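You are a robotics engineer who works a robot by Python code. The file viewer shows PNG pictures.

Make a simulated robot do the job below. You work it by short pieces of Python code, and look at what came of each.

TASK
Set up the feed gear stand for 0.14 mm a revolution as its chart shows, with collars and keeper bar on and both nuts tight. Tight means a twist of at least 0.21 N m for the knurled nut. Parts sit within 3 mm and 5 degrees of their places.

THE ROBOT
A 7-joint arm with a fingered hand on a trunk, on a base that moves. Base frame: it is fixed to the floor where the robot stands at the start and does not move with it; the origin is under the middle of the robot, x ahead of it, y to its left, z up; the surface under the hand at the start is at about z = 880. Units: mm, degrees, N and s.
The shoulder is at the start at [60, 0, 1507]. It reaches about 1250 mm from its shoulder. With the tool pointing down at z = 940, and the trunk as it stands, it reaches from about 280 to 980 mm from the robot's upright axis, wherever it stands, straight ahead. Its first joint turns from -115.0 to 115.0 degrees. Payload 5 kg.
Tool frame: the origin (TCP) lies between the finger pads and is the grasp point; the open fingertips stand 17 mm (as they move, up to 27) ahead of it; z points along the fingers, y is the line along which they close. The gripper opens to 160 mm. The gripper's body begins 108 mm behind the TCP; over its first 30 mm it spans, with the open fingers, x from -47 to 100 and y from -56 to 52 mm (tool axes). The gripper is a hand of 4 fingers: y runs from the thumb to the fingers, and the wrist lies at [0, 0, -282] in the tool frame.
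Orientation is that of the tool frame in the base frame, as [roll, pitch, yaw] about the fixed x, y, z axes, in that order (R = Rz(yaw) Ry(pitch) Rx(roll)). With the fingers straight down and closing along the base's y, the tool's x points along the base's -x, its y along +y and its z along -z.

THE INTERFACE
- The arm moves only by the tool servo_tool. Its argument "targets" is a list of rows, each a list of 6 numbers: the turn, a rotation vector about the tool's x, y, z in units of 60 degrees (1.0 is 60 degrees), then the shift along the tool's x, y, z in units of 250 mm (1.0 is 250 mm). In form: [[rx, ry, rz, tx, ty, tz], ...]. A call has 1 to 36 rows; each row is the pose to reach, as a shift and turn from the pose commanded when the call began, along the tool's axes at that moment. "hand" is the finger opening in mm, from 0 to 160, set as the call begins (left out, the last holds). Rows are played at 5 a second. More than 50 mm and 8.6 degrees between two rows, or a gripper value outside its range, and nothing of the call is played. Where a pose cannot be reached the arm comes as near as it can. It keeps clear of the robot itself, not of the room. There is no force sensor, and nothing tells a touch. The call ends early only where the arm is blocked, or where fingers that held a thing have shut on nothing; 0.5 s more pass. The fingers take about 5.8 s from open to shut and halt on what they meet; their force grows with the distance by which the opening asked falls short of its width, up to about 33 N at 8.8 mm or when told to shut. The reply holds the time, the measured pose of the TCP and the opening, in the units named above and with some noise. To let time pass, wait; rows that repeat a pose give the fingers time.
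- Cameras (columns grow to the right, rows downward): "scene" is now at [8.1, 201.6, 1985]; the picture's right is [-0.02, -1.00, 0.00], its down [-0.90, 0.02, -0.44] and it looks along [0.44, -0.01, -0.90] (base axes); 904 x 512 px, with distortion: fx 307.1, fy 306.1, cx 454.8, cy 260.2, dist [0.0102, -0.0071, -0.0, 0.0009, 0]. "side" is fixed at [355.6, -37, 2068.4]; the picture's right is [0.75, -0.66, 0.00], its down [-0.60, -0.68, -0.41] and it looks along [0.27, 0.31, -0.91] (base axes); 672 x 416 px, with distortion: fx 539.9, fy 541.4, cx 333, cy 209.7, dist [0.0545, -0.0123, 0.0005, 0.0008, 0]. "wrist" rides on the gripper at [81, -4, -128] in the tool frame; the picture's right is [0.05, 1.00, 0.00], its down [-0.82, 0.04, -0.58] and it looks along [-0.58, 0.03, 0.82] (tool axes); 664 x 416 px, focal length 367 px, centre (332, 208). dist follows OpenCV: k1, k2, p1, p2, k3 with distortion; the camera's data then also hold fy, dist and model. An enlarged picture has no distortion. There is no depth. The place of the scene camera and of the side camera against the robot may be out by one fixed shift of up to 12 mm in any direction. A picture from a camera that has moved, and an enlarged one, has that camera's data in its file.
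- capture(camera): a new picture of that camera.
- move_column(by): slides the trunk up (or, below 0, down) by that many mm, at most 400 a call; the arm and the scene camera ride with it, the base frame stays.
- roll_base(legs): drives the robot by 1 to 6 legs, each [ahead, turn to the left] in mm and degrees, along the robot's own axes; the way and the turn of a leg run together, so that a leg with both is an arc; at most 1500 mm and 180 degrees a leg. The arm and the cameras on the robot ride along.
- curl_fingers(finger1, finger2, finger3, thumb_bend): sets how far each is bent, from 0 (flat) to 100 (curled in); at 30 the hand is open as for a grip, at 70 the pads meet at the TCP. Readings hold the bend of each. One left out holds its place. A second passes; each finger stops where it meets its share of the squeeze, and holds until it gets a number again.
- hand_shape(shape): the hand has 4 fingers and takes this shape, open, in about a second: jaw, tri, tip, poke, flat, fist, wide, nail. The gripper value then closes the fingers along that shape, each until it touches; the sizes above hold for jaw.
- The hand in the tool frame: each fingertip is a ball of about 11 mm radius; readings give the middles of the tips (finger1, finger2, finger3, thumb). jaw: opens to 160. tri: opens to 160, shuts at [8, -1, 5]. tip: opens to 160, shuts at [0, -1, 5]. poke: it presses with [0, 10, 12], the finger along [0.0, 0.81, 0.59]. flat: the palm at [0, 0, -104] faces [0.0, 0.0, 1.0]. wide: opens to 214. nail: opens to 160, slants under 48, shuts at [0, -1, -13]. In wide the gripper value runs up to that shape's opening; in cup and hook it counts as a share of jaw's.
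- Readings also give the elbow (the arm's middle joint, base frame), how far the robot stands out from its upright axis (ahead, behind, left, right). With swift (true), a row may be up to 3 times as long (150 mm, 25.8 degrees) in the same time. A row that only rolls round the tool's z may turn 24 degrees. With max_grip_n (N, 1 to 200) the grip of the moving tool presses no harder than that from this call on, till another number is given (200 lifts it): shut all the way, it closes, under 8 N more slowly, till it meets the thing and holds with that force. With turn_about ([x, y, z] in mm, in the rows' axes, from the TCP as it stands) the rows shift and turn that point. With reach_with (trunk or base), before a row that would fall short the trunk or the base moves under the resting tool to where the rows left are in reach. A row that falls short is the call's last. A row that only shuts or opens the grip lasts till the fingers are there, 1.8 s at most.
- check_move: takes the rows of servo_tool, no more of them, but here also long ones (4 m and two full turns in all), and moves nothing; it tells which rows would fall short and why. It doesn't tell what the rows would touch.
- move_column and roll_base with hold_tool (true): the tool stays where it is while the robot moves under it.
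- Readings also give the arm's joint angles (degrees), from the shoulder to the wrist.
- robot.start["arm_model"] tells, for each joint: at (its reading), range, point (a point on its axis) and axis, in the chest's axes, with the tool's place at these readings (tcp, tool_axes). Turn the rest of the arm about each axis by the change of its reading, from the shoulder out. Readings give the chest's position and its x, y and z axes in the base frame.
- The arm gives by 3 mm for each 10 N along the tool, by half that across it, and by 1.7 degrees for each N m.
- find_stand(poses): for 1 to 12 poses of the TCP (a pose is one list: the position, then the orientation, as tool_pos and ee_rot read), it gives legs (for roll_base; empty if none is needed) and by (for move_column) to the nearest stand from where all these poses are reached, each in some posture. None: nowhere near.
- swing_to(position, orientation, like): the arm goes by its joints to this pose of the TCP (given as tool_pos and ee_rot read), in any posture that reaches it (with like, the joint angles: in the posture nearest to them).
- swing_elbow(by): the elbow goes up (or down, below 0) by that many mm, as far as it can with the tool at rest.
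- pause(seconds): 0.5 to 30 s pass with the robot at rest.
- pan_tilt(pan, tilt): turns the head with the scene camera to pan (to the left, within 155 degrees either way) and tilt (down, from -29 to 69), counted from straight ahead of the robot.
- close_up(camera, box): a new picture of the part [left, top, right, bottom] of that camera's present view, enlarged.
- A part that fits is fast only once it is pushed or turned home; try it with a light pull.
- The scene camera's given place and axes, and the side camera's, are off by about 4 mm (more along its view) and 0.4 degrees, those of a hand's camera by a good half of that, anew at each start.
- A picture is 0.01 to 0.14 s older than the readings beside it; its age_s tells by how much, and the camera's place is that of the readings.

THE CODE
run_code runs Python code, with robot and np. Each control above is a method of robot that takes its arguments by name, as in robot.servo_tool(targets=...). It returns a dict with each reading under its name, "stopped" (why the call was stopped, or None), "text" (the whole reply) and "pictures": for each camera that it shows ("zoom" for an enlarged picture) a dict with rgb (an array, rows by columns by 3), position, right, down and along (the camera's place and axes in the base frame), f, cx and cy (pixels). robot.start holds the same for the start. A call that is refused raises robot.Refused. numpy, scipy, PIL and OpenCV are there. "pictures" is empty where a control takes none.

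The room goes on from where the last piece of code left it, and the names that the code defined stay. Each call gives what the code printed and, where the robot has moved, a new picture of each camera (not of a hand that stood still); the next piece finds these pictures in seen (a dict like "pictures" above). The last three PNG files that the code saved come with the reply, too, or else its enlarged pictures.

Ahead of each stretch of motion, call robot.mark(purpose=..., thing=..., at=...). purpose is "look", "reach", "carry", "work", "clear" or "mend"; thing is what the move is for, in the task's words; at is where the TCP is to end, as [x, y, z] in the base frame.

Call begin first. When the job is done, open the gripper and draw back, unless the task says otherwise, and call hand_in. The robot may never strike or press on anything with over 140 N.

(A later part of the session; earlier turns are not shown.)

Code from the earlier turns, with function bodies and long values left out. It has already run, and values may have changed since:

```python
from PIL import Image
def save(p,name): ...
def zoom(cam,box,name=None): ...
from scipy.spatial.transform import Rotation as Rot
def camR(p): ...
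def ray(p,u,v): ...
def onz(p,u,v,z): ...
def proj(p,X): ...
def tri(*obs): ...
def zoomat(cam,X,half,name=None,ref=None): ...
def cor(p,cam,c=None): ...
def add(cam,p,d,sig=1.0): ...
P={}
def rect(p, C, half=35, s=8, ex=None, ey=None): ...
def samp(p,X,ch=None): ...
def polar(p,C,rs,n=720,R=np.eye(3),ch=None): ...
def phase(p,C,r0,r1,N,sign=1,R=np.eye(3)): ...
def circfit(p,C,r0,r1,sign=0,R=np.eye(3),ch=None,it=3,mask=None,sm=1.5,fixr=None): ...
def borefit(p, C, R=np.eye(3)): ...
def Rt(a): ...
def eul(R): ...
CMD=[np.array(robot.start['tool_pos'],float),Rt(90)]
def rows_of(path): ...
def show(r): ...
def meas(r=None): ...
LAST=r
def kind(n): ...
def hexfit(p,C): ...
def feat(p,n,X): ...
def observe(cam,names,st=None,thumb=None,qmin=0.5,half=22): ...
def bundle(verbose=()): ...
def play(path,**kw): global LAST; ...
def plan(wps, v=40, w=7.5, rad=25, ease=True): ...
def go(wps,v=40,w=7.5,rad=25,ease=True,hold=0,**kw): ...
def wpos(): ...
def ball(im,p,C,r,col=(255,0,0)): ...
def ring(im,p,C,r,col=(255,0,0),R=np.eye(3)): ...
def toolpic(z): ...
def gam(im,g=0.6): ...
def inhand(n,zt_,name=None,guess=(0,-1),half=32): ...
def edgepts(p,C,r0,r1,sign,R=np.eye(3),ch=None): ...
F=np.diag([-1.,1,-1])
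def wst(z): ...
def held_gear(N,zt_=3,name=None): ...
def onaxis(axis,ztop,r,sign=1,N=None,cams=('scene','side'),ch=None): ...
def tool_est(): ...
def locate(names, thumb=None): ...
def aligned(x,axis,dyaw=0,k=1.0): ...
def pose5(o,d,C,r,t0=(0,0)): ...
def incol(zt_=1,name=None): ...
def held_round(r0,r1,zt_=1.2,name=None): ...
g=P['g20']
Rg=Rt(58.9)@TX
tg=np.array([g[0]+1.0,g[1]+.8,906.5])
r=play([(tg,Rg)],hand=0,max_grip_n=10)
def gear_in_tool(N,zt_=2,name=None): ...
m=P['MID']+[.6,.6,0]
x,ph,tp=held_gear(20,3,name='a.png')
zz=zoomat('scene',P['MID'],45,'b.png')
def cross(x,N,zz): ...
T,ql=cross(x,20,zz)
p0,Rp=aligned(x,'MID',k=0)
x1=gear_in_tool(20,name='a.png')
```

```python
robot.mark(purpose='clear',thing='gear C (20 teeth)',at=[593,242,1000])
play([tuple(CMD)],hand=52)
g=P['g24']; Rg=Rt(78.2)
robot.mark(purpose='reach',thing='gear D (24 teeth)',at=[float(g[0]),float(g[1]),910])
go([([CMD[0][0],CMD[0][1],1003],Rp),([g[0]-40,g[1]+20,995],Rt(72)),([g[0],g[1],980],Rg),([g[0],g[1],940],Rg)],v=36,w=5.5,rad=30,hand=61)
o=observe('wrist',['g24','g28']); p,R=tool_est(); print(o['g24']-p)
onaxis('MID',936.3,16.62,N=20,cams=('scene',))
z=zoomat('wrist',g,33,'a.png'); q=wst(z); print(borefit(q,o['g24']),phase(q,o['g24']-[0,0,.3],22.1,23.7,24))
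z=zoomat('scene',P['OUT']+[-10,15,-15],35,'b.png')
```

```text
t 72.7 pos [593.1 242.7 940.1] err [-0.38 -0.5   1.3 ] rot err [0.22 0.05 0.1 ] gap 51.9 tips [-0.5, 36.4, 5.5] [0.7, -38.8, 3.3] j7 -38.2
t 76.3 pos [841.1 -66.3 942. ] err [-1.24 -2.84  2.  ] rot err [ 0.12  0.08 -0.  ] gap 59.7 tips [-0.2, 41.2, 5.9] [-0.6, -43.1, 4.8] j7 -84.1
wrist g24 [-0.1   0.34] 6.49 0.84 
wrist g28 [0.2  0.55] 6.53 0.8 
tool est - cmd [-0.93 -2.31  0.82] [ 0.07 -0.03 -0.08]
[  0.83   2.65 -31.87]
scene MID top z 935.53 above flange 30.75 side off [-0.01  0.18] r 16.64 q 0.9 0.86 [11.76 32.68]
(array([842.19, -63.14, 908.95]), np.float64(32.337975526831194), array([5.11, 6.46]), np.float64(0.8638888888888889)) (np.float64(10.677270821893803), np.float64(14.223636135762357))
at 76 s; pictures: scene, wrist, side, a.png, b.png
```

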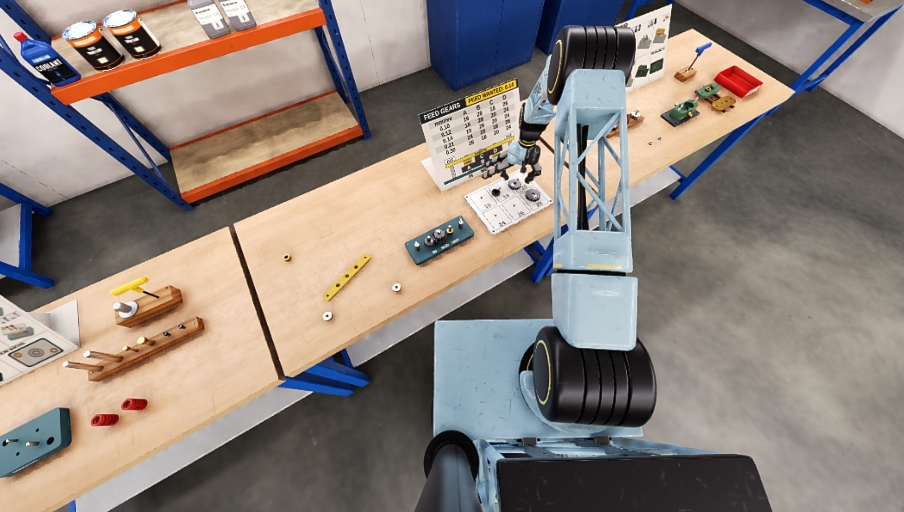

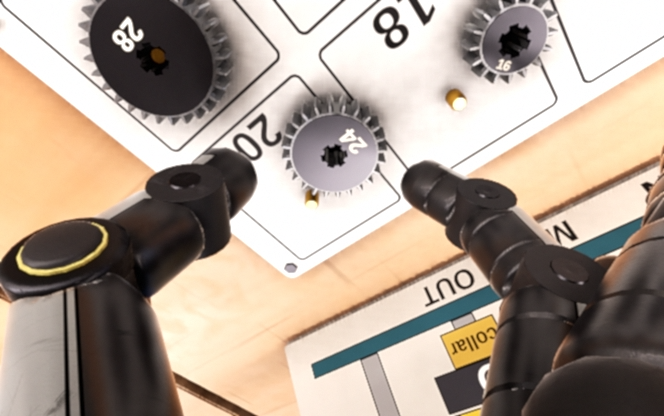

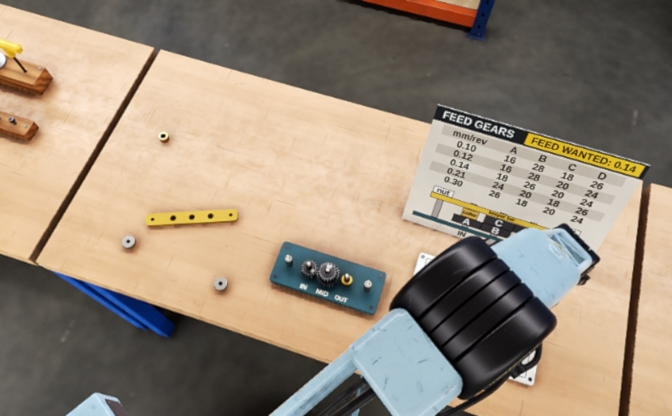

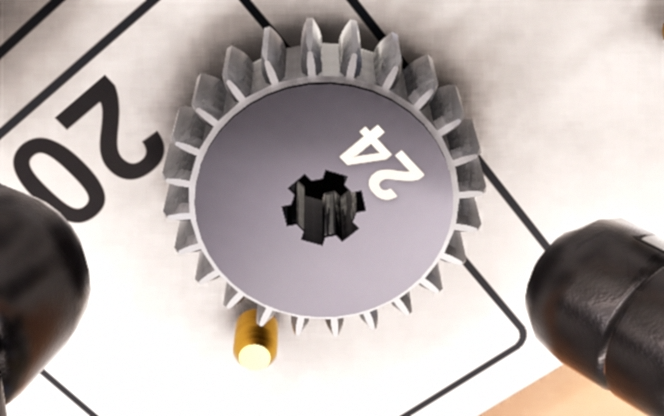

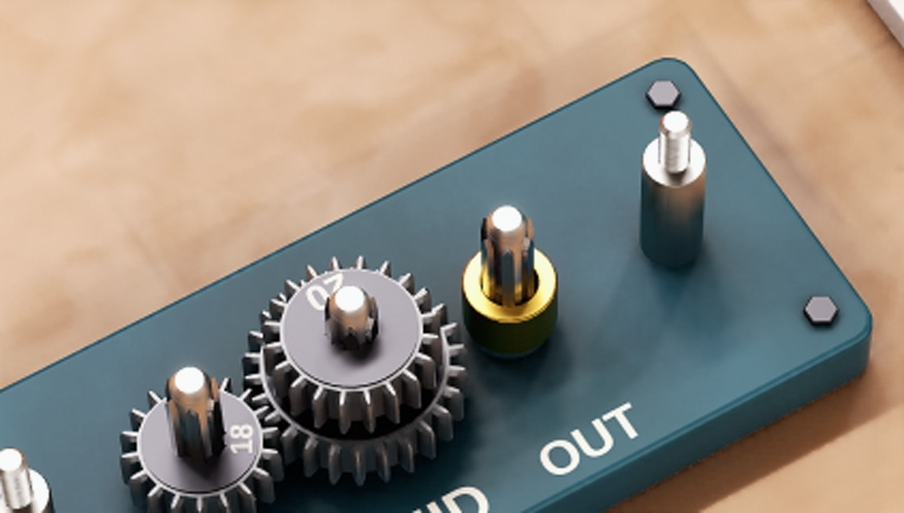

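```python
tg=np.array([g[0]+.9,g[1]+2.6,908.0])
go([(tg+[0,0,18],Rg),(tg,Rg)],v=11)
x0=gear_in_tool(24)
tg=tg+Rg@[np.clip(x0[0]-.2,-2,2),np.clip(x0[1]+.5,-2,2),0]
r=play([(tg,Rg)]*5,hand=0,max_grip_n=11); show(r)
x0=gear_in_tool(24,name='c.png')
if abs(x0[0])<1.5 and 44<r['finger_gap']<50:
    robot.mark(purpose='carry',thing='gear D (24 teeth) onto the OUT shaft',at=[615.3,204.2,939])
    Rp=Rt(45.2); m=P['OUT']+[.3,.8,0]
    go([(CMD[0]+[0,0,30],CMD[1]),(CMD[0]+[0,0,90],CMD[1]),([m[0],m[1],1000],Rp),([m[0],m[1],975],Rp)],v=32,w=5,rad=30)
    gear_in_tool(24)
    locate(['MID','postR','shR']); x,ph,tp=held_gear(24,3,name='a.png'); print(P['OUT']); tool_est();
    zz=zoomat('scene',P['OUT'],45,'b.png'); T,ql=cross(x,24,zz)
```

```text
t 77.6 pos [843.5 -60.8 910.8] err [0.26 0.06 2.8 ] rot err [ 0.15 -0.24  0.  ] gap 60.1 tips [-0.2, 41.2, 5.9] [-0.6, -43.1, 4.8] j7 -83.7
in tool [-0.41 -1.76  2.8   0.35 -0.4 ] 0.022
t 79.0 pos [842.4 -62.3 910.9] err [-1.17 -0.08  2.9 ] rot err [-0.06 -0.29  0.1 ] gap 46.3 tips [-1.1, 32.4, 5.6] [-0.4, -35.9, 4.3] j7 -83.7
{'stopped': None, 'time': 79.0, 'tool_pos': [842.4, -62.3, 910.9], 'ee_rot': [-180.0, 0.3, 168.3], 'finger_gap': 46.3, 'bend': [11.0, 59.0, 11.0, 58.0], 'fingertips': [[30.3, 114.5, -6.3], [-1.1, 32.4, 5.6], [-30.3, 114.3, -6.8], [-0.4, -35.9, 4.3]], 'joint angles': [4.1, 69.3, -0.8, 75.3, 1.4, 35.2, -83.7], 'chest position': [0.6, 0.5, 1407.3]}
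in tool [ 0.43  0.14  2.69  0.14 -0.38] 0.023
t 82.9 pos [614.7 204.3 975.6] err [-0.9  -0.71  0.6 ] rot err [-0.14 -0.14  0.3 ] gap 46.5 tips [-1.1, 32.4, 5.6] [-0.4, -35.9, 4.3] j7 -41.9
in tool [ 0.26  0.23  3.4  -0.03  0.54] 0.024
MID [-0.31  0.76] 3.49 0.93
postR [-0.4   1.14] 2.97 0.89
shR [-0.27  1.17] 7.7 0.49
station [-0.48  0.78 -0.15 -0.   -0.01  0.01] res [-0.08 -0.05 -0.01  0.    0.09  0.07]
gear top [615.73 204.88 971.97   0.37   0.14] e 0.021 bore [615.91 204.64 971.96] groove 1.7 0.71 tooth [ 8.32 21.61] rel cmd [ 0.13 -0.14 -3.03]
[615.3  204.21 949.66]
tool est - cmd [ 0.15 -0.49  0.35] [-0.03 -0.24  0.23]
scene [615.63 205.11 971.97] 20.59 0.77 [ 0.1  -0.18  0.  ] tri (array([615.29, 205.23, 972.61]), array([0.15, 0.15]))
at 83 s; pictures: scene, wrist, side, c.png, a.png, b.png
```

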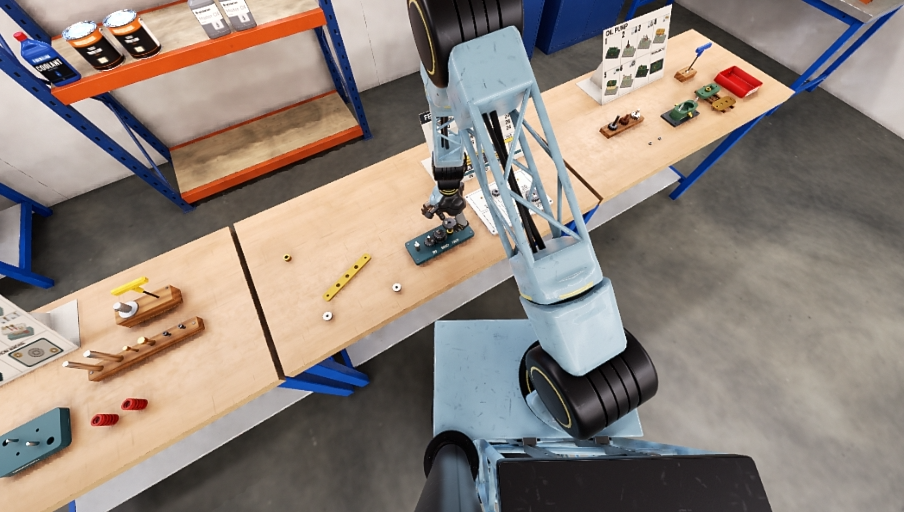

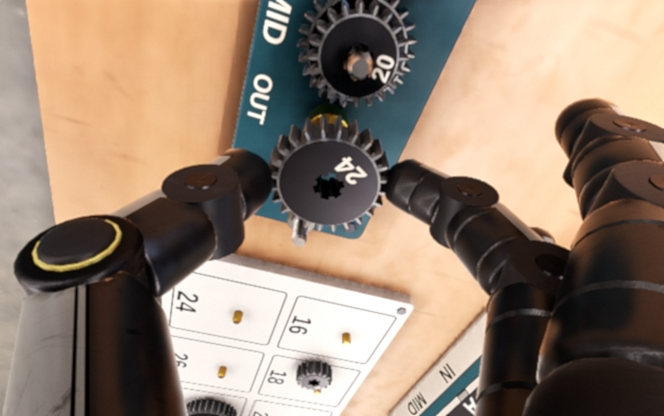

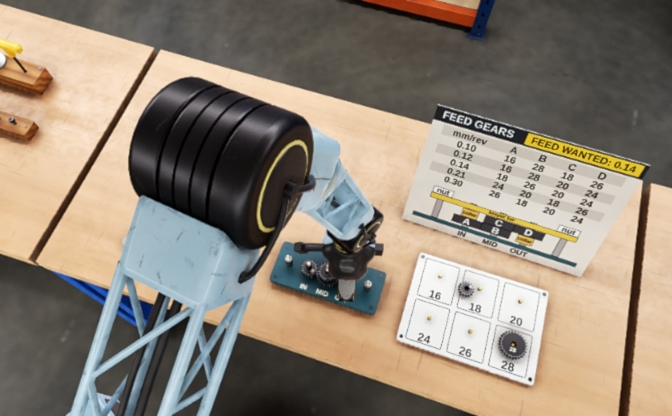

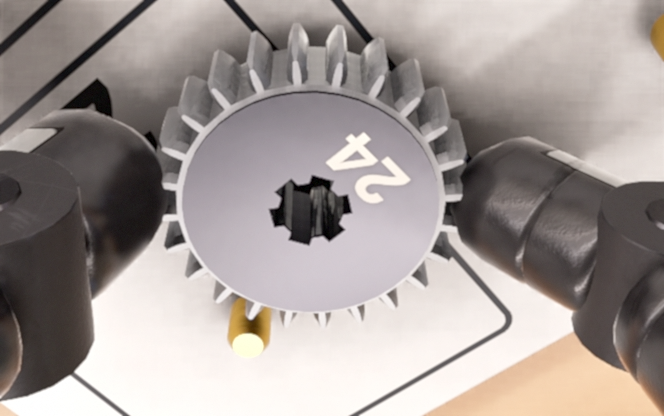

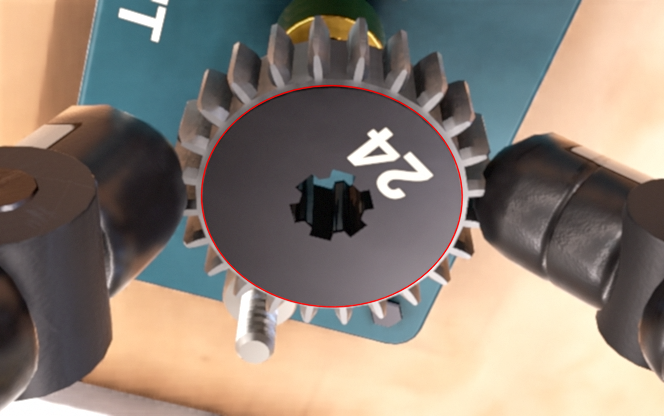

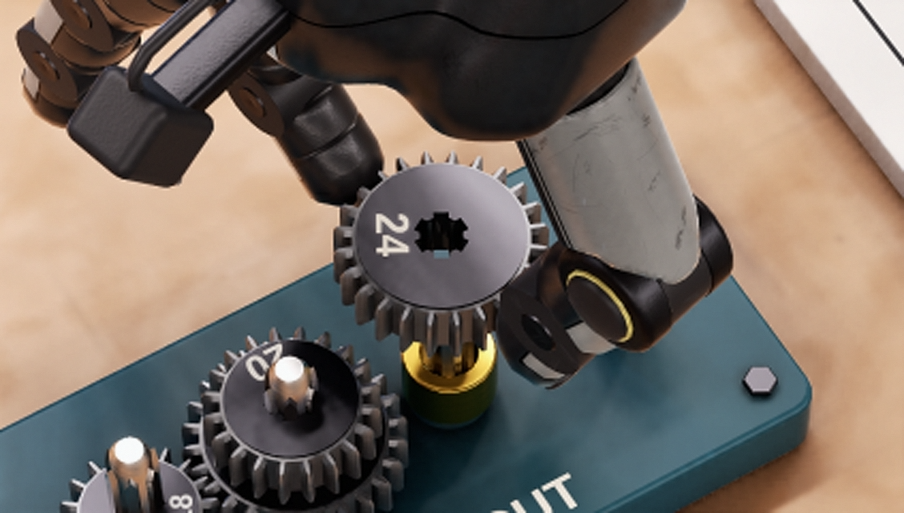

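```python
x[:3]=(x[:3]+T)/2
p0,Rp=aligned(x,'OUT',dyaw=-.6,k=0); print(p0-CMD[0])
go([(p0-[0,0,2],Rp),(p0-[0,0,21],Rp)],v=4,rad=1)
x1=gear_in_tool(24,name='a.png')
if not LAST['stopped'] and np.abs(x1[3:]).max()<4 and x1[2]>2:
    go([([p0[0],p0[1],938.0],Rp)],v=4); zoomat('wrist',CMD[0],45,'b.png')
zoomat('scene',P['OUT']-[0,0,15],45,'c.png');
```

```text
[-0.21 -0.84  0.  ]
t 85.0 pos [614.5 204.3 953.2] err [-0.89  0.13 -0.8 ] rot err [-0.   -0.14  0.1 ] gap 46.5 tips [-1.1, 32.4, 5.6] [-0.4, -35.9, 4.3] j7 -41.6
in tool [ 0.3   0.24  3.41 -0.07 -0.56] 0.026
t 86.4 pos [616.2 203.4 938.6] err [ 0.81 -0.77  0.6 ] rot err [ 0.  -0.   0.1] gap 46.5 tips [-1.1, 32.4, 5.6] [-0.4, -35.9, 4.3] j7 -41.7
at 86 s; pictures: scene, wrist, side, a.png, b.png, c.png
```

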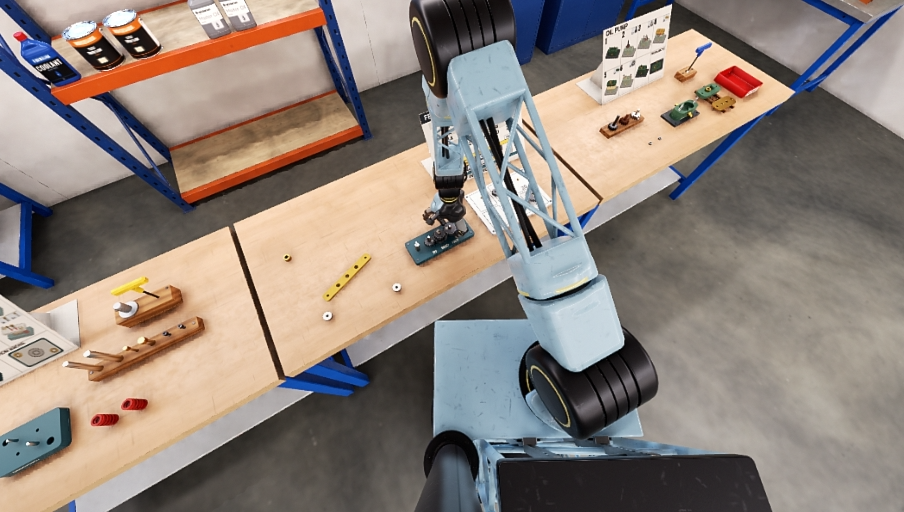

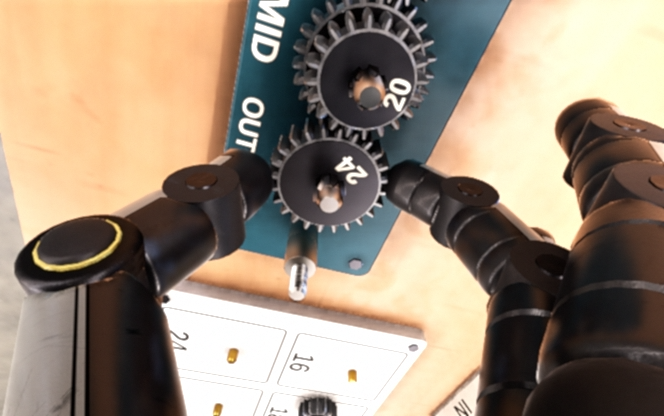

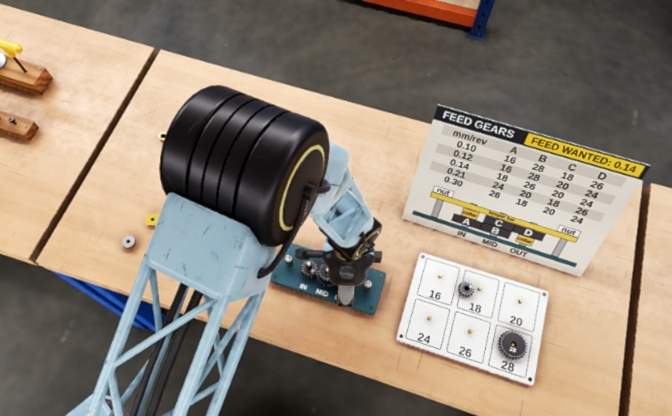

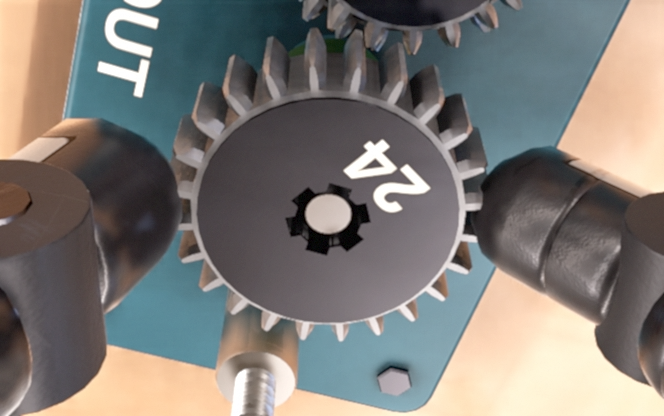

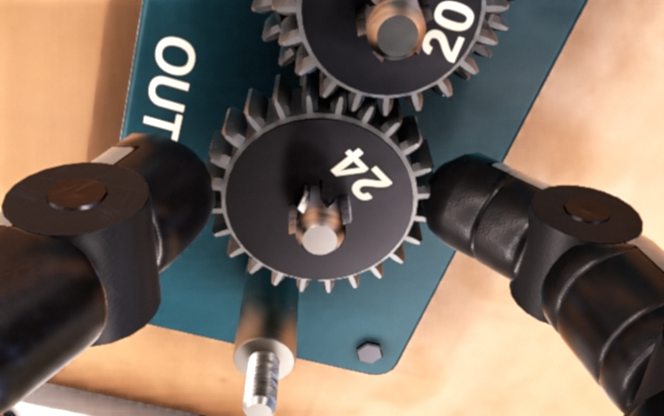

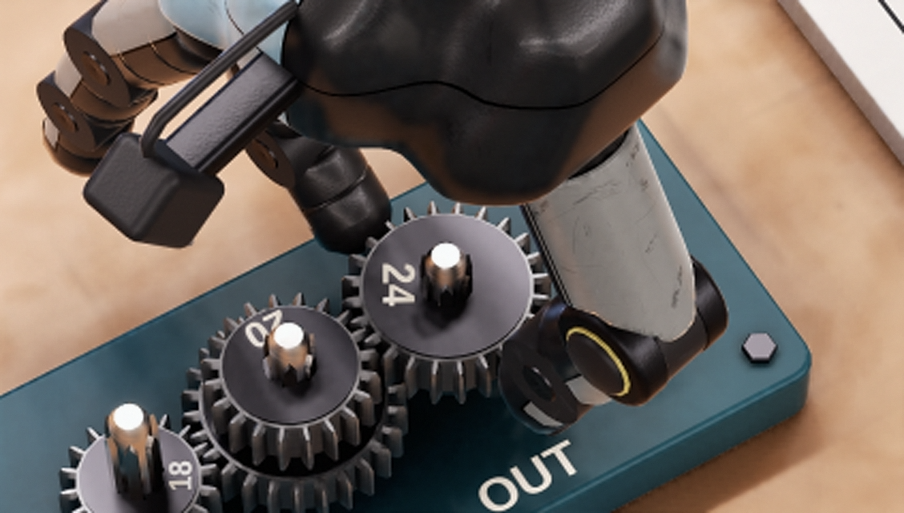

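```python
robot.mark(purpose='clear',thing='gear D (24 teeth)',at=[615,204,1000])
play([tuple(CMD)],hand=61)
c=np.array([527.1,797.6,896.4]); P['col1']=c; Rg=Rt(75)
wps=[([CMD[0][0],CMD[0][1],1008],Rp),([c[0],c[1],990],Rg),([c[0],c[1],938],Rg)]
path=plan(wps,v=45,w=5,rad=30)
t=robot.check_move(targets=rows_of(path+[(c+[0,0,-2],Rg)]))['text']; print(t)
if t.startswith('every'):
    robot.mark(purpose='reach',thing='collar for the IN shaft',at=[527,797.6,897])
    play(path)
    o=observe('wrist',['col1']); p,R=tool_est(); print(o['col1']-p)
    onaxis('OUT',936,20.62,N=24); onaxis('MID',936,16.62,N=20)
    zoomat('side',P['MID']-[0,0,20],60,'a.png')
```

```text
t 88.0 pos [616.3 203.7 938.6] err [ 0.91 -0.47  0.6 ] rot err [-0.   -0.14  0.1 ] gap 60.7 tips [0.8, 40.9, 5.7] [0.2, -43.6, 4.0] j7 -41.7
every row is in reach
fingertips at the last pose, as now bent (base frame): [[529.0, 921.0, 905.0], [538.0, 837.0, 889.0], [588.0, 909.0, 909.0], [516.0, 755.0, 891.0]]
t 92.2 pos [525.8 796.9 937.6] err [-1.3 -0.7 -0.4] rot err [-0.07  0.12 -0.1 ] gap 60.8 tips [0.8, 40.9, 5.7] [0.2, -43.6, 4.0] j7 -19.0
wrist col1 [-2.72  0.93] 7.19 0.88 
tool est - cmd [-2.2   0.24 -0.19] [ 0.05  0.13 -0.2 ]
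[ -0.51   0.69 -41.41]
scene OUT top z 935.63 above flange 30.85 side off [-0.    0.01] r 20.63 q 0.89 0.89 [ 7.21 33.03]
side OUT top z 935.67 above flange 30.89 side off [-0.1   0.11] r 20.61 q 0.99 0.93 [ 7.13 32.41]
scene MID top z 935.49 above flange 30.71 side off [-0.02  0.21] r 16.65 q 0.89 0.89 [11.72 32.86]
side MID top z 935.9 above flange 31.12 side off [-0.28  0.23] r 16.59 q 0.99 0.93 [11.57 24.5 ]
at 92 s; pictures: scene, wrist, side, a.png
```

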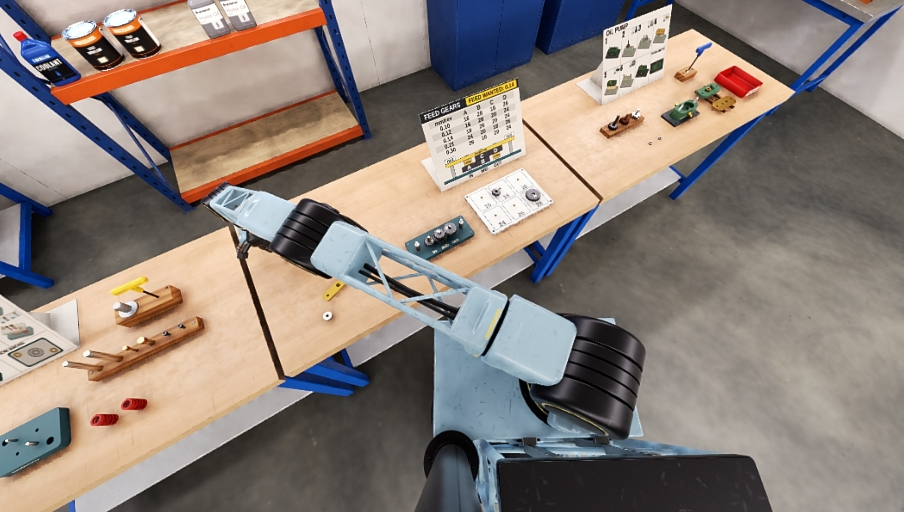

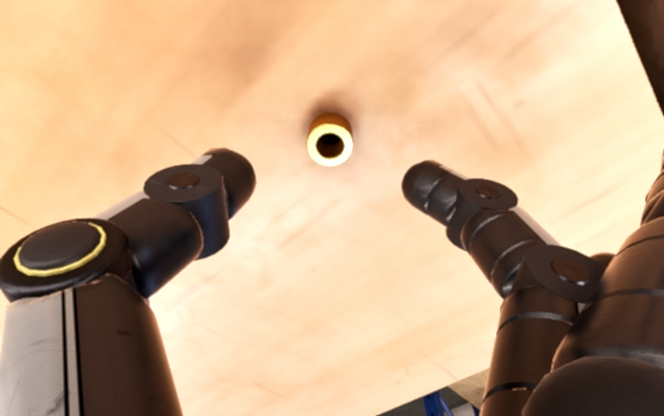

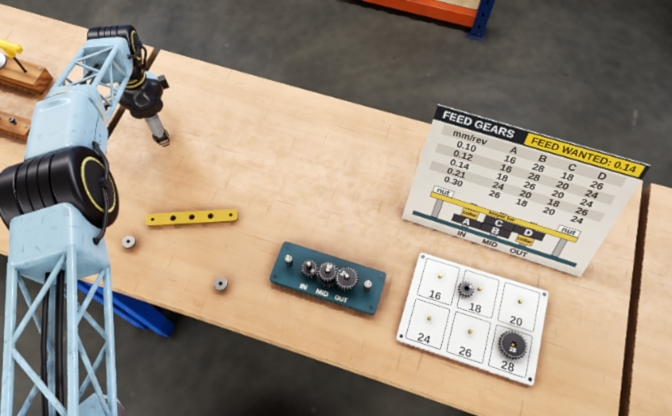

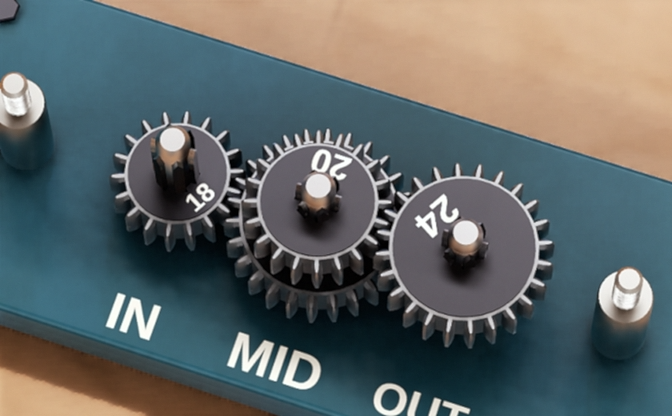

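```python
tg=np.array([c[0]-.4,c[1]+1.0,897.0])
go([(tg+[0,0,22],Rg),(tg,Rg)],v=11,hand=33)
o=incol(1)
tg=tg+Rg@[np.clip(o[0][0]-.9,-2,2),np.clip(o[0][1]+.3,-2,2),1.2]
r=play([(tg,Rg)]*5,hand=0,max_grip_n=8); show(r); o=incol(1,'b.png')
if 17<r['finger_gap']<25 and abs(o[0][0])<2.5:
    robot.mark(purpose='carry',thing='collar onto the IN shaft',at=[571.4,280.4,937])
    Rp=Rt(44); m=P['IN']+[.4,-.2,0]
    go([(CMD[0]+[0,0,30],Rg),(CMD[0]+[0,0,105],Rg),([m[0],m[1],1005],Rp),([m[0],m[1],978],Rp)],v=42,w=5,rad=35)
    locate(['postL','shL','OUT','postR','shR']); o=incol(1,'a.png'); C,T,ql=held_round(6.3,8,name='c.png'); print(P['IN'])
```

```text
t 93.8 pos [525.4 798.5 897.8] err [-1.3 -0.1  0.8] rot err [-0.07  0.12 -0.1 ] gap 30.3 tips [0.4, 17.4, 3.8] [-0.2, -26.1, 1.5] j7 -18.3
collar in tool (array([ 1.54, -1.99,  1.  ]), np.float64(7.173370823232843), np.float64(0.8055555555555556))
t 95.4 pos [525.4 795.3 897.8] err [-0.24 -1.83  2.  ] rot err [-0.07  0.12  0.  ] gap 26.1 tips [0.1, 17.0, 4.5] [0.1, -25.4, 3.1] j7 -18.6
{'stopped': None, 'time': 95.4, 'tool_pos': [525.4, 795.3, 897.8], 'ee_rot': [-179.9, -0.1, 165.0], 'finger_gap': 26.1, 'bend': [23.0, 67.0, 19.0, 63.0], 'fingertips': [[30.4, 100.1, 2.3], [0.1, 17.0, 4.5], [-30.3, 103.7, 1.0], [0.1, -25.4, 3.1]], 'joint angles': [-62.3, 89.5, -10.1, 30.3, 11.7, 60.8, -18.6], 'chest position': [0.9, 0.9, 1406.4]}
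collar in tool (array([ 1.43, -1.3 ,  1.  ]), np.float64(7.292405931398306), np.float64(0.6666666666666666))
at 95 s; pictures: scene, wrist, side, b.png
```

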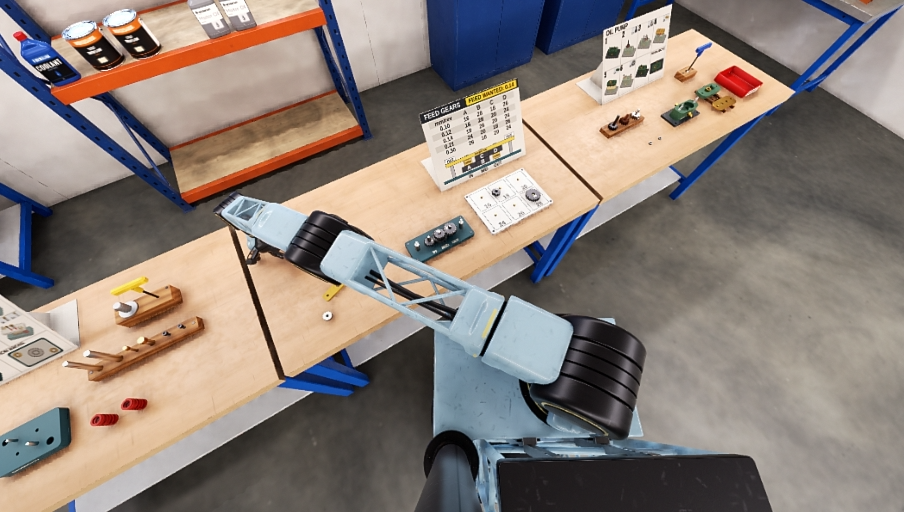

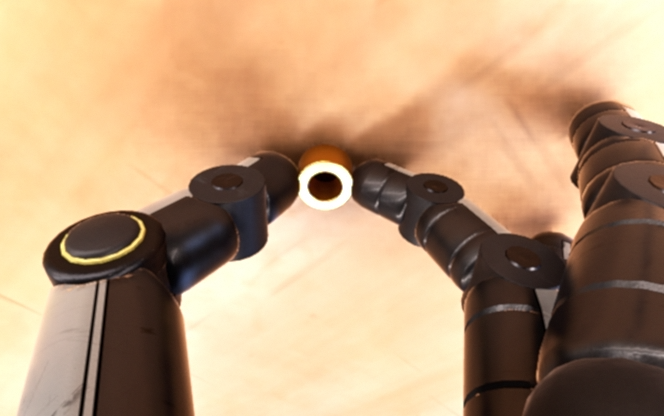

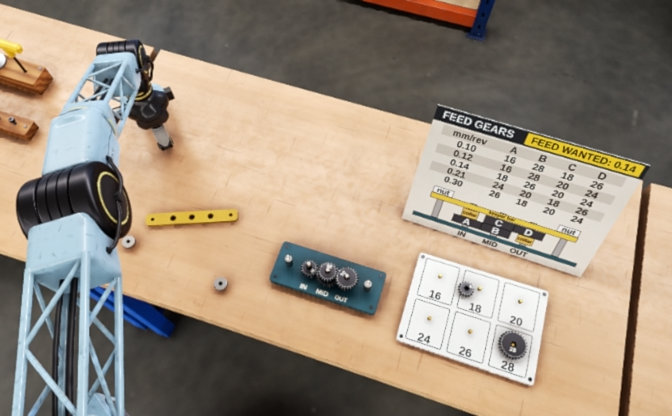

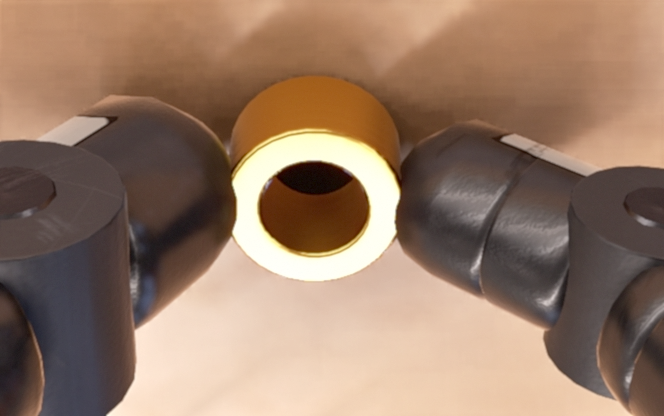

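```python
robot.mark(purpose='carry',thing='collar onto the IN shaft',at=[571.4,280.4,937])
r=go([(CMD[0]+[0,0,22],Rg)],v=8); show(r); o=incol(1,'b.png')
if 17<r['finger_gap']<27 and abs(o[0][0])<3.5 and abs(o[1]-7.1)<.35:
    Rp=Rt(44); m=P['IN']+[.4,-.2,0]
    go([(CMD[0]+[0,0,85],Rg),([m[0],m[1],1005],Rp),([m[0],m[1],979],Rp)],v=42,w=5,rad=35)
    locate(['postL','shL','OUT','postR','shR']); o=incol(1,'a.png'); C,T,ql=held_round(6.3,8,name='c.png'); print(P['IN'])
```

```text
t 96.9 pos [525.6 796.  918.5] err [-0.04 -1.13  0.7 ] rot err [ 0.03  0.1  -0.1 ] gap 23.8 tips [0.1, 17.0, 4.5] [0.3, -24.1, 3.4] j7 -18.8
{'stopped': None, 'time': 96.9, 'tool_pos': [525.6, 796.0, 918.5], 'ee_rot': [-180.0, -0.1, 164.9], 'finger_gap': 23.8, 'bend': [27.0, 67.0, 22.0, 63.0], 'fingertips': [[29.7, 93.6, 4.8], [0.1, 17.0, 4.5], [-30.3, 100.1, 3.4], [0.3, -24.1, 3.4]], 'joint angles': [-62.4, 86.9, -9.9, 33.1, 11.5, 60.6, -18.8], 'chest position': [1.0, 1.1, 1406.3]}
collar in tool (array([ 2.04, -1.25,  1.  ]), np.float64(7.23203095139328), np.float64(0.6944444444444444))
t 100.7 pos [570.9 279.3 979.3] err [-0.87 -0.87  0.3 ] rot err [-0.07 -0.07  0.3 ] gap 23.8 tips [0.1, 17.0, 4.5] [0.3, -24.1, 3.4] j7 -35.2
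postL [-1.44 -0.62] 2.97 0.92
shL [-1.46 -0.63] 7.61 0.81
OUT [-1.32 -0.78] 3.53 0.78
postR [-1.31 -0.69] 2.96 0.83
shR [-1.36 -0.71] 7.67 0.64
station [ 1.42  0.43  0.46 -0.01  0.    0.01] res [-0.02  0.01 -0.04 -0.    0.03 -0.08  0.02  0.04 -0.02  0.02]
collar in tool (array([ 2.04, -1.2 ,  1.  ]), np.float64(7.074511443225543), np.float64(0.9277777777777778))
tool est - cmd [ 0.11 -1.7   0.41] [-0.15 -0.09  0.1 ]
wrist [569.68 279.01 978.21] 7.1 0.92 scene [569.59 278.37 978.21] 7.48 0.58 tri (array([570.23, 278.48, 977.06]), array([0.05, 0.05]))
[571.37 280.37 949.67]
at 101 s; pictures: scene, wrist, side, b.png, a.png, c.png
```

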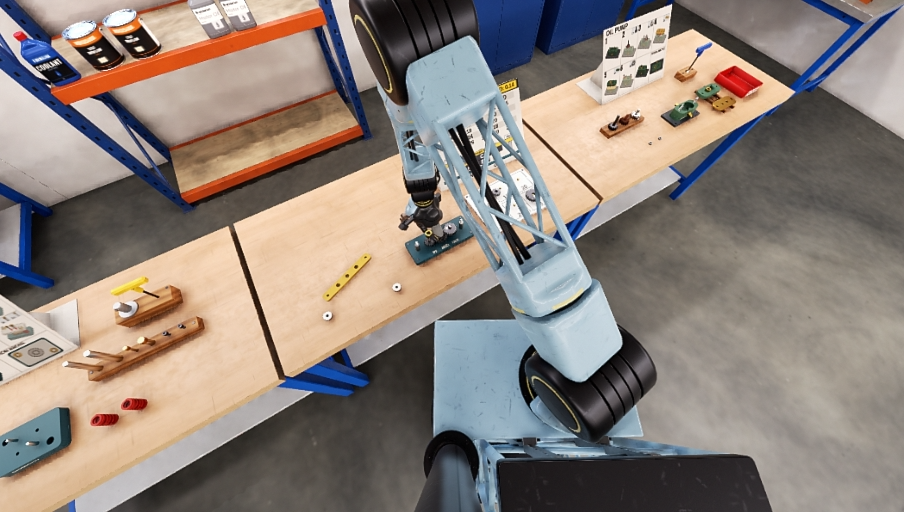

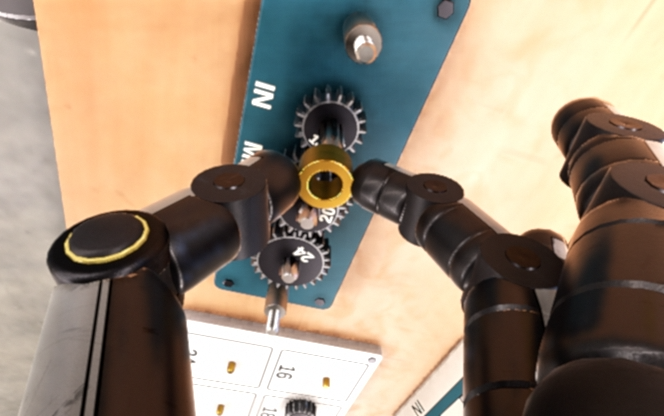

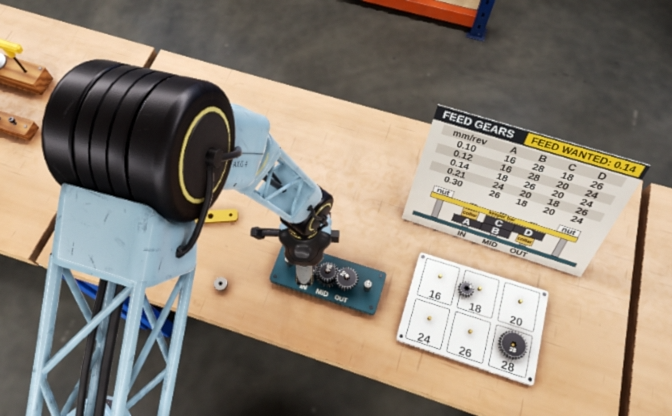

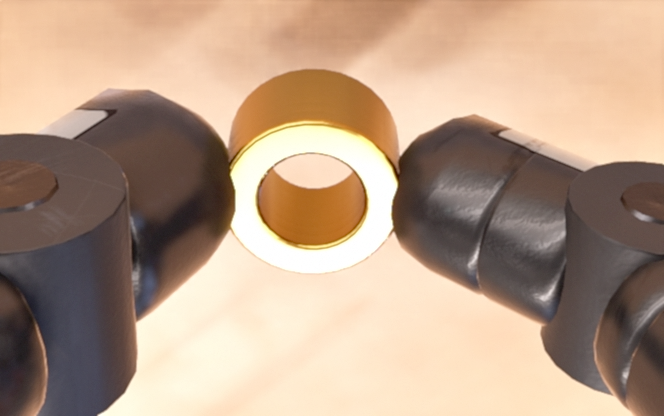

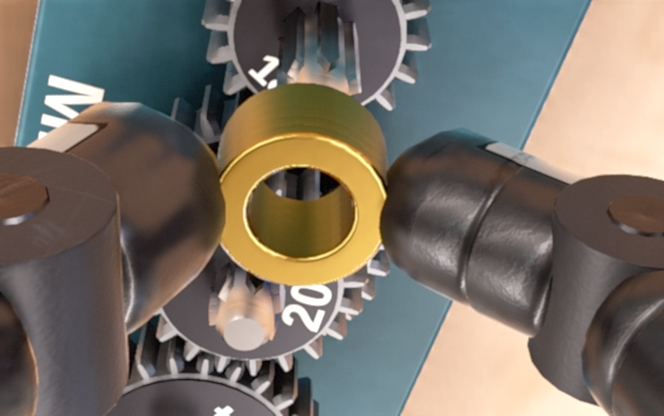

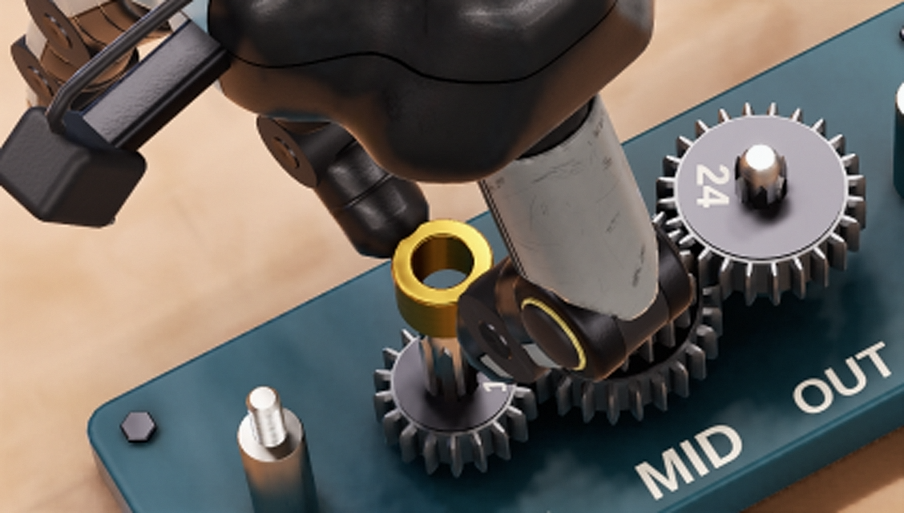

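```python
X=(C+2*T)/3
p0=CMD[0]+np.append(P['IN'][:2]-X[:2],0)
go([(p0-[0,0,7],Rp),(p0-[0,0,27],Rp)],v=5,rad=2)
o=incol(1,'a.png')
if not LAST['stopped'] and abs(o[0][0]-2)<1 and abs(o[1]-7.05)<.2:
    go([([p0[0],p0[1],938.0],Rp)],v=6); zoomat('wrist',CMD[0],45,'a.png')
zb=zoomat('scene',P['h3'],85,'b.png')
q=cor(zb,'scene'); ub=(P['h5']-P['h1']); Lb=np.linalg.norm(ub); ub/=Lb; vb=np.cross([0,0,1],ub)
print(P['h1'],P['h3'],P['h5'],Lb,np.degrees(np.arctan2(ub[1],ub[0])),[round((P[h]-P['h3'])@ub,2) for h in ['h1','h2','h4','h5']])
us=P['postR']-P['postL']; print(np.linalg.norm(us),np.degrees(np.arctan2(us[1],us[0]))); us/=np.linalg.norm(us); print([round((P[h]-P['MID'])@us,2) for h in ['postL','IN','OUT','postR']],P['shL'],P['postL'])
Image.fromarray(rect(q,P['h3'],115,5,ub,vb)[400:750]).save('c.png')
```

```text
t 102.7 pos [573.2 280.5 952.3] err [ 0.11 -1.39  0.3 ] rot err [-0.14 -0.14  0.3 ] gap 21.3 tips [0.4, 17.8, 5.8] [0.3, -24.1, 3.4] j7 -35.2
collar in tool (array([ 2.35, -1.21,  1.  ]), np.float64(6.885131954185917), np.float64(0.5722222222222222))
t 104.0 pos [572.7 280.8 938.8] err [-0.39 -1.09  0.8 ] rot err [-0.14 -0.14  0.3 ] gap 21.3 tips [0.4, 17.8, 5.8] [-0.6, -24.3, 4.2] j7 -35.2
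[378.19 626.73 890.56] [450.5  569.98 890.56] [522.79 513.2  890.56] 183.84137386361988 -38.1383449824709 [np.float64(-91.92), np.float64(-43.95), np.float64(43.97), np.float64(91.92)]
183.86420513951882 -60.02503824277543
[np.float64(-91.93), np.float64(-43.95), np.float64(43.97), np.float64(91.93)] [547.4  321.96 937.63] [547.41 321.95 954.69]
at 104 s; pictures: scene, wrist, side, a.png, b.png, c.png
```

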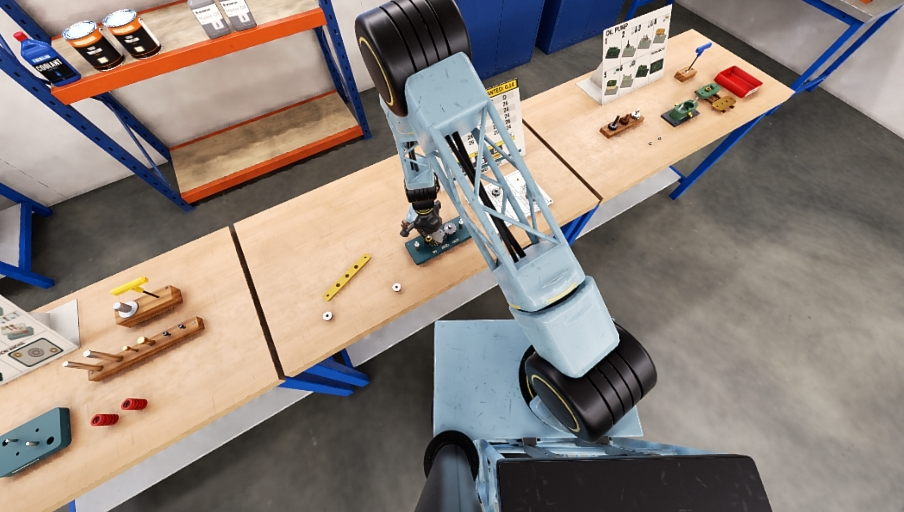

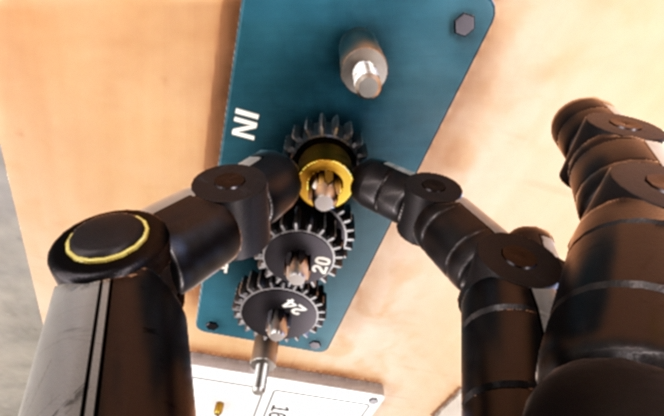

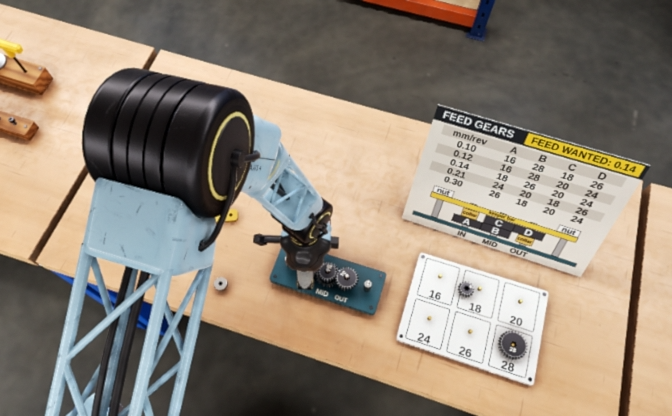

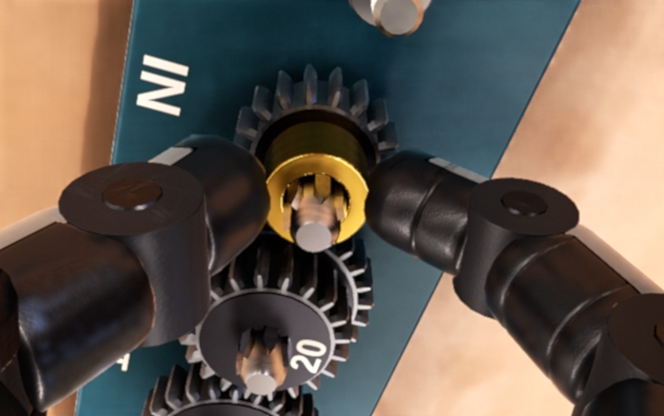

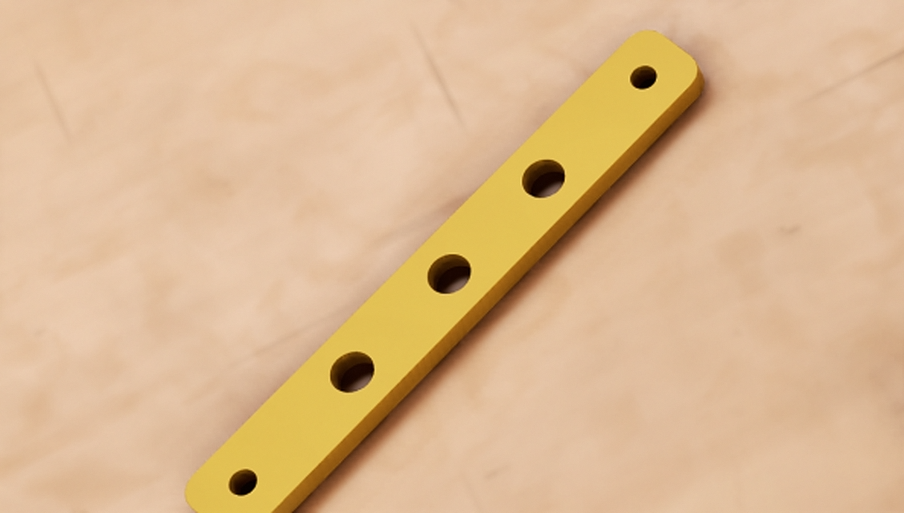

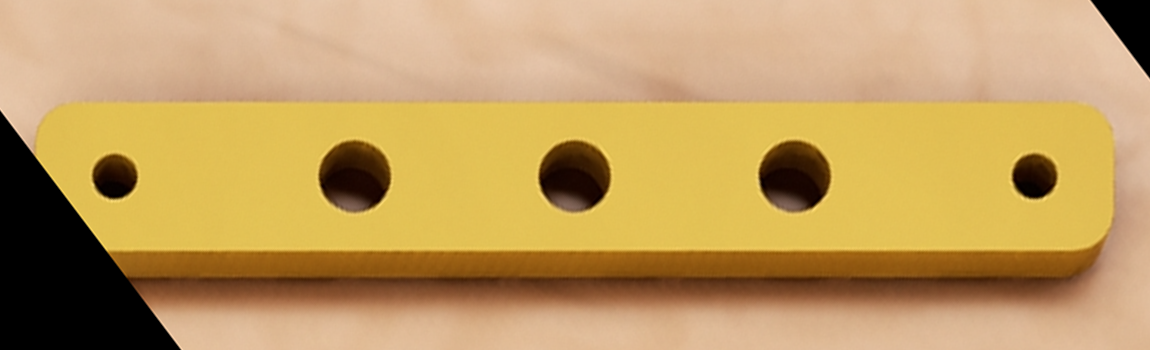

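```python
robot.mark(purpose='clear',thing='collar on the IN shaft',at=[560,310,1000])
play([tuple(CMD)],hand=34)
go([([CMD[0][0],CMD[0][1],990],Rp),([560,312,1002],Rt(45))],v=30,rad=15)
h=P['h3']; Rg=Rt(51.86)
robot.mark(purpose='reach',thing='keeper bar',at=[float(h[0]),float(h[1]),898])
LAST=robot.hand_shape(shape='jaw'); show(LAST)
r=go([([h[0],h[1],985],Rg),([h[0],h[1],928],Rg)],v=22,w=5,rad=40,hand=40); show(r)
o=observe('wrist',['h1','h2','h3','h4','h5'],thumb='a.png'); p,R=tool_est(); print(o['h3']-p)
onaxis('IN',935.5,11.4,sign=-1,ch=[0,1,0])
```

```text
t 105.6 pos [573.5 282.1 938.7] err [0.41 0.21 0.7 ] rot err [-0.07 -0.21  0.3 ] gap 34.6 tips [-0.6, 27.2, 5.4] [-0.3, -30.1, 4.0] j7 -35.2
t 107.0 pos [ 558.6  311.7 1003.2] err [-1.4 -0.3  1.2] rot err [ 0.07 -0.21 -0.1 ] gap 34.6 tips [-0.6, 27.2, 5.4] [-0.3, -30.1, 4.0] j7 -31.5
{'stopped': None, 'time': 107.9, 'tool_pos': [558.8, 311.6, 1002.8], 'ee_rot': [179.9, 0.0, 134.9], 'finger_gap': 159.8, 'bend': [30.0, 31.0, 29.0, 32.0], 'fingertips': [[30.0, 90.9, 6.3], [0.0, 88.7, 7.7], [-29.7, 91.4, 5.1], [0.2, -88.3, 5.9]], 'joint angles': [-39.5, 48.5, -9.2, 113.5, 21.1, 19.5, -31.5], 'chest position': [1.1, 0.9, 1406.7]}
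t 111.9 pos [450.9 570.5 928.4] err [0.4  0.52 0.4 ] rot err [-0.14 -0.02 -0.06] gap 40.8 tips [-0.1, 29.0, 6.0] [-0.3, -32.8, 4.0] j7 -14.2
{'stopped': None, 'time': 111.9, 'tool_pos': [450.9, 570.5, 928.4], 'ee_rot': [-179.9, 0.1, 141.8], 'finger_gap': 40.8, 'bend': [60.0, 60.0, 60.0, 60.0], 'fingertips': [[30.3, 30.5, 6.2], [-0.1, 29.0, 6.0], [-30.3, 30.0, 5.8], [-0.3, -32.8, 4.0]], 'joint angles': [-64.1, 61.8, -11.7, 94.0, 23.2, 26.6, -14.2], 'chest position': [0.3, 0.3, 1407.1]}
wrist h2 [-1.43 -0.65] 7.15 0.96 
wrist h3 [-1.29 -0.77] 7.17 0.98 
wrist h4 [-1.13 -0.81] 7.19 1.0 
wrist h5 [-0.99 -0.91] 4.47 1.0 
tool est - cmd [ 0.34 -1.14  1.46] [-0.15 -0.12 -0.26]
[ -1.64   0.37 -38.9 ]
scene IN top z 936.11 above flange 31.33 side off [ 0.02 -0.13] r 11.75 q 0.39 0.29 
side IN top z 936.42 above flange 31.64 side off [-0.15  0.1 ] r 11.62 q 0.79 0.97
at 112 s; pictures: scene, wrist, side, a.png
```

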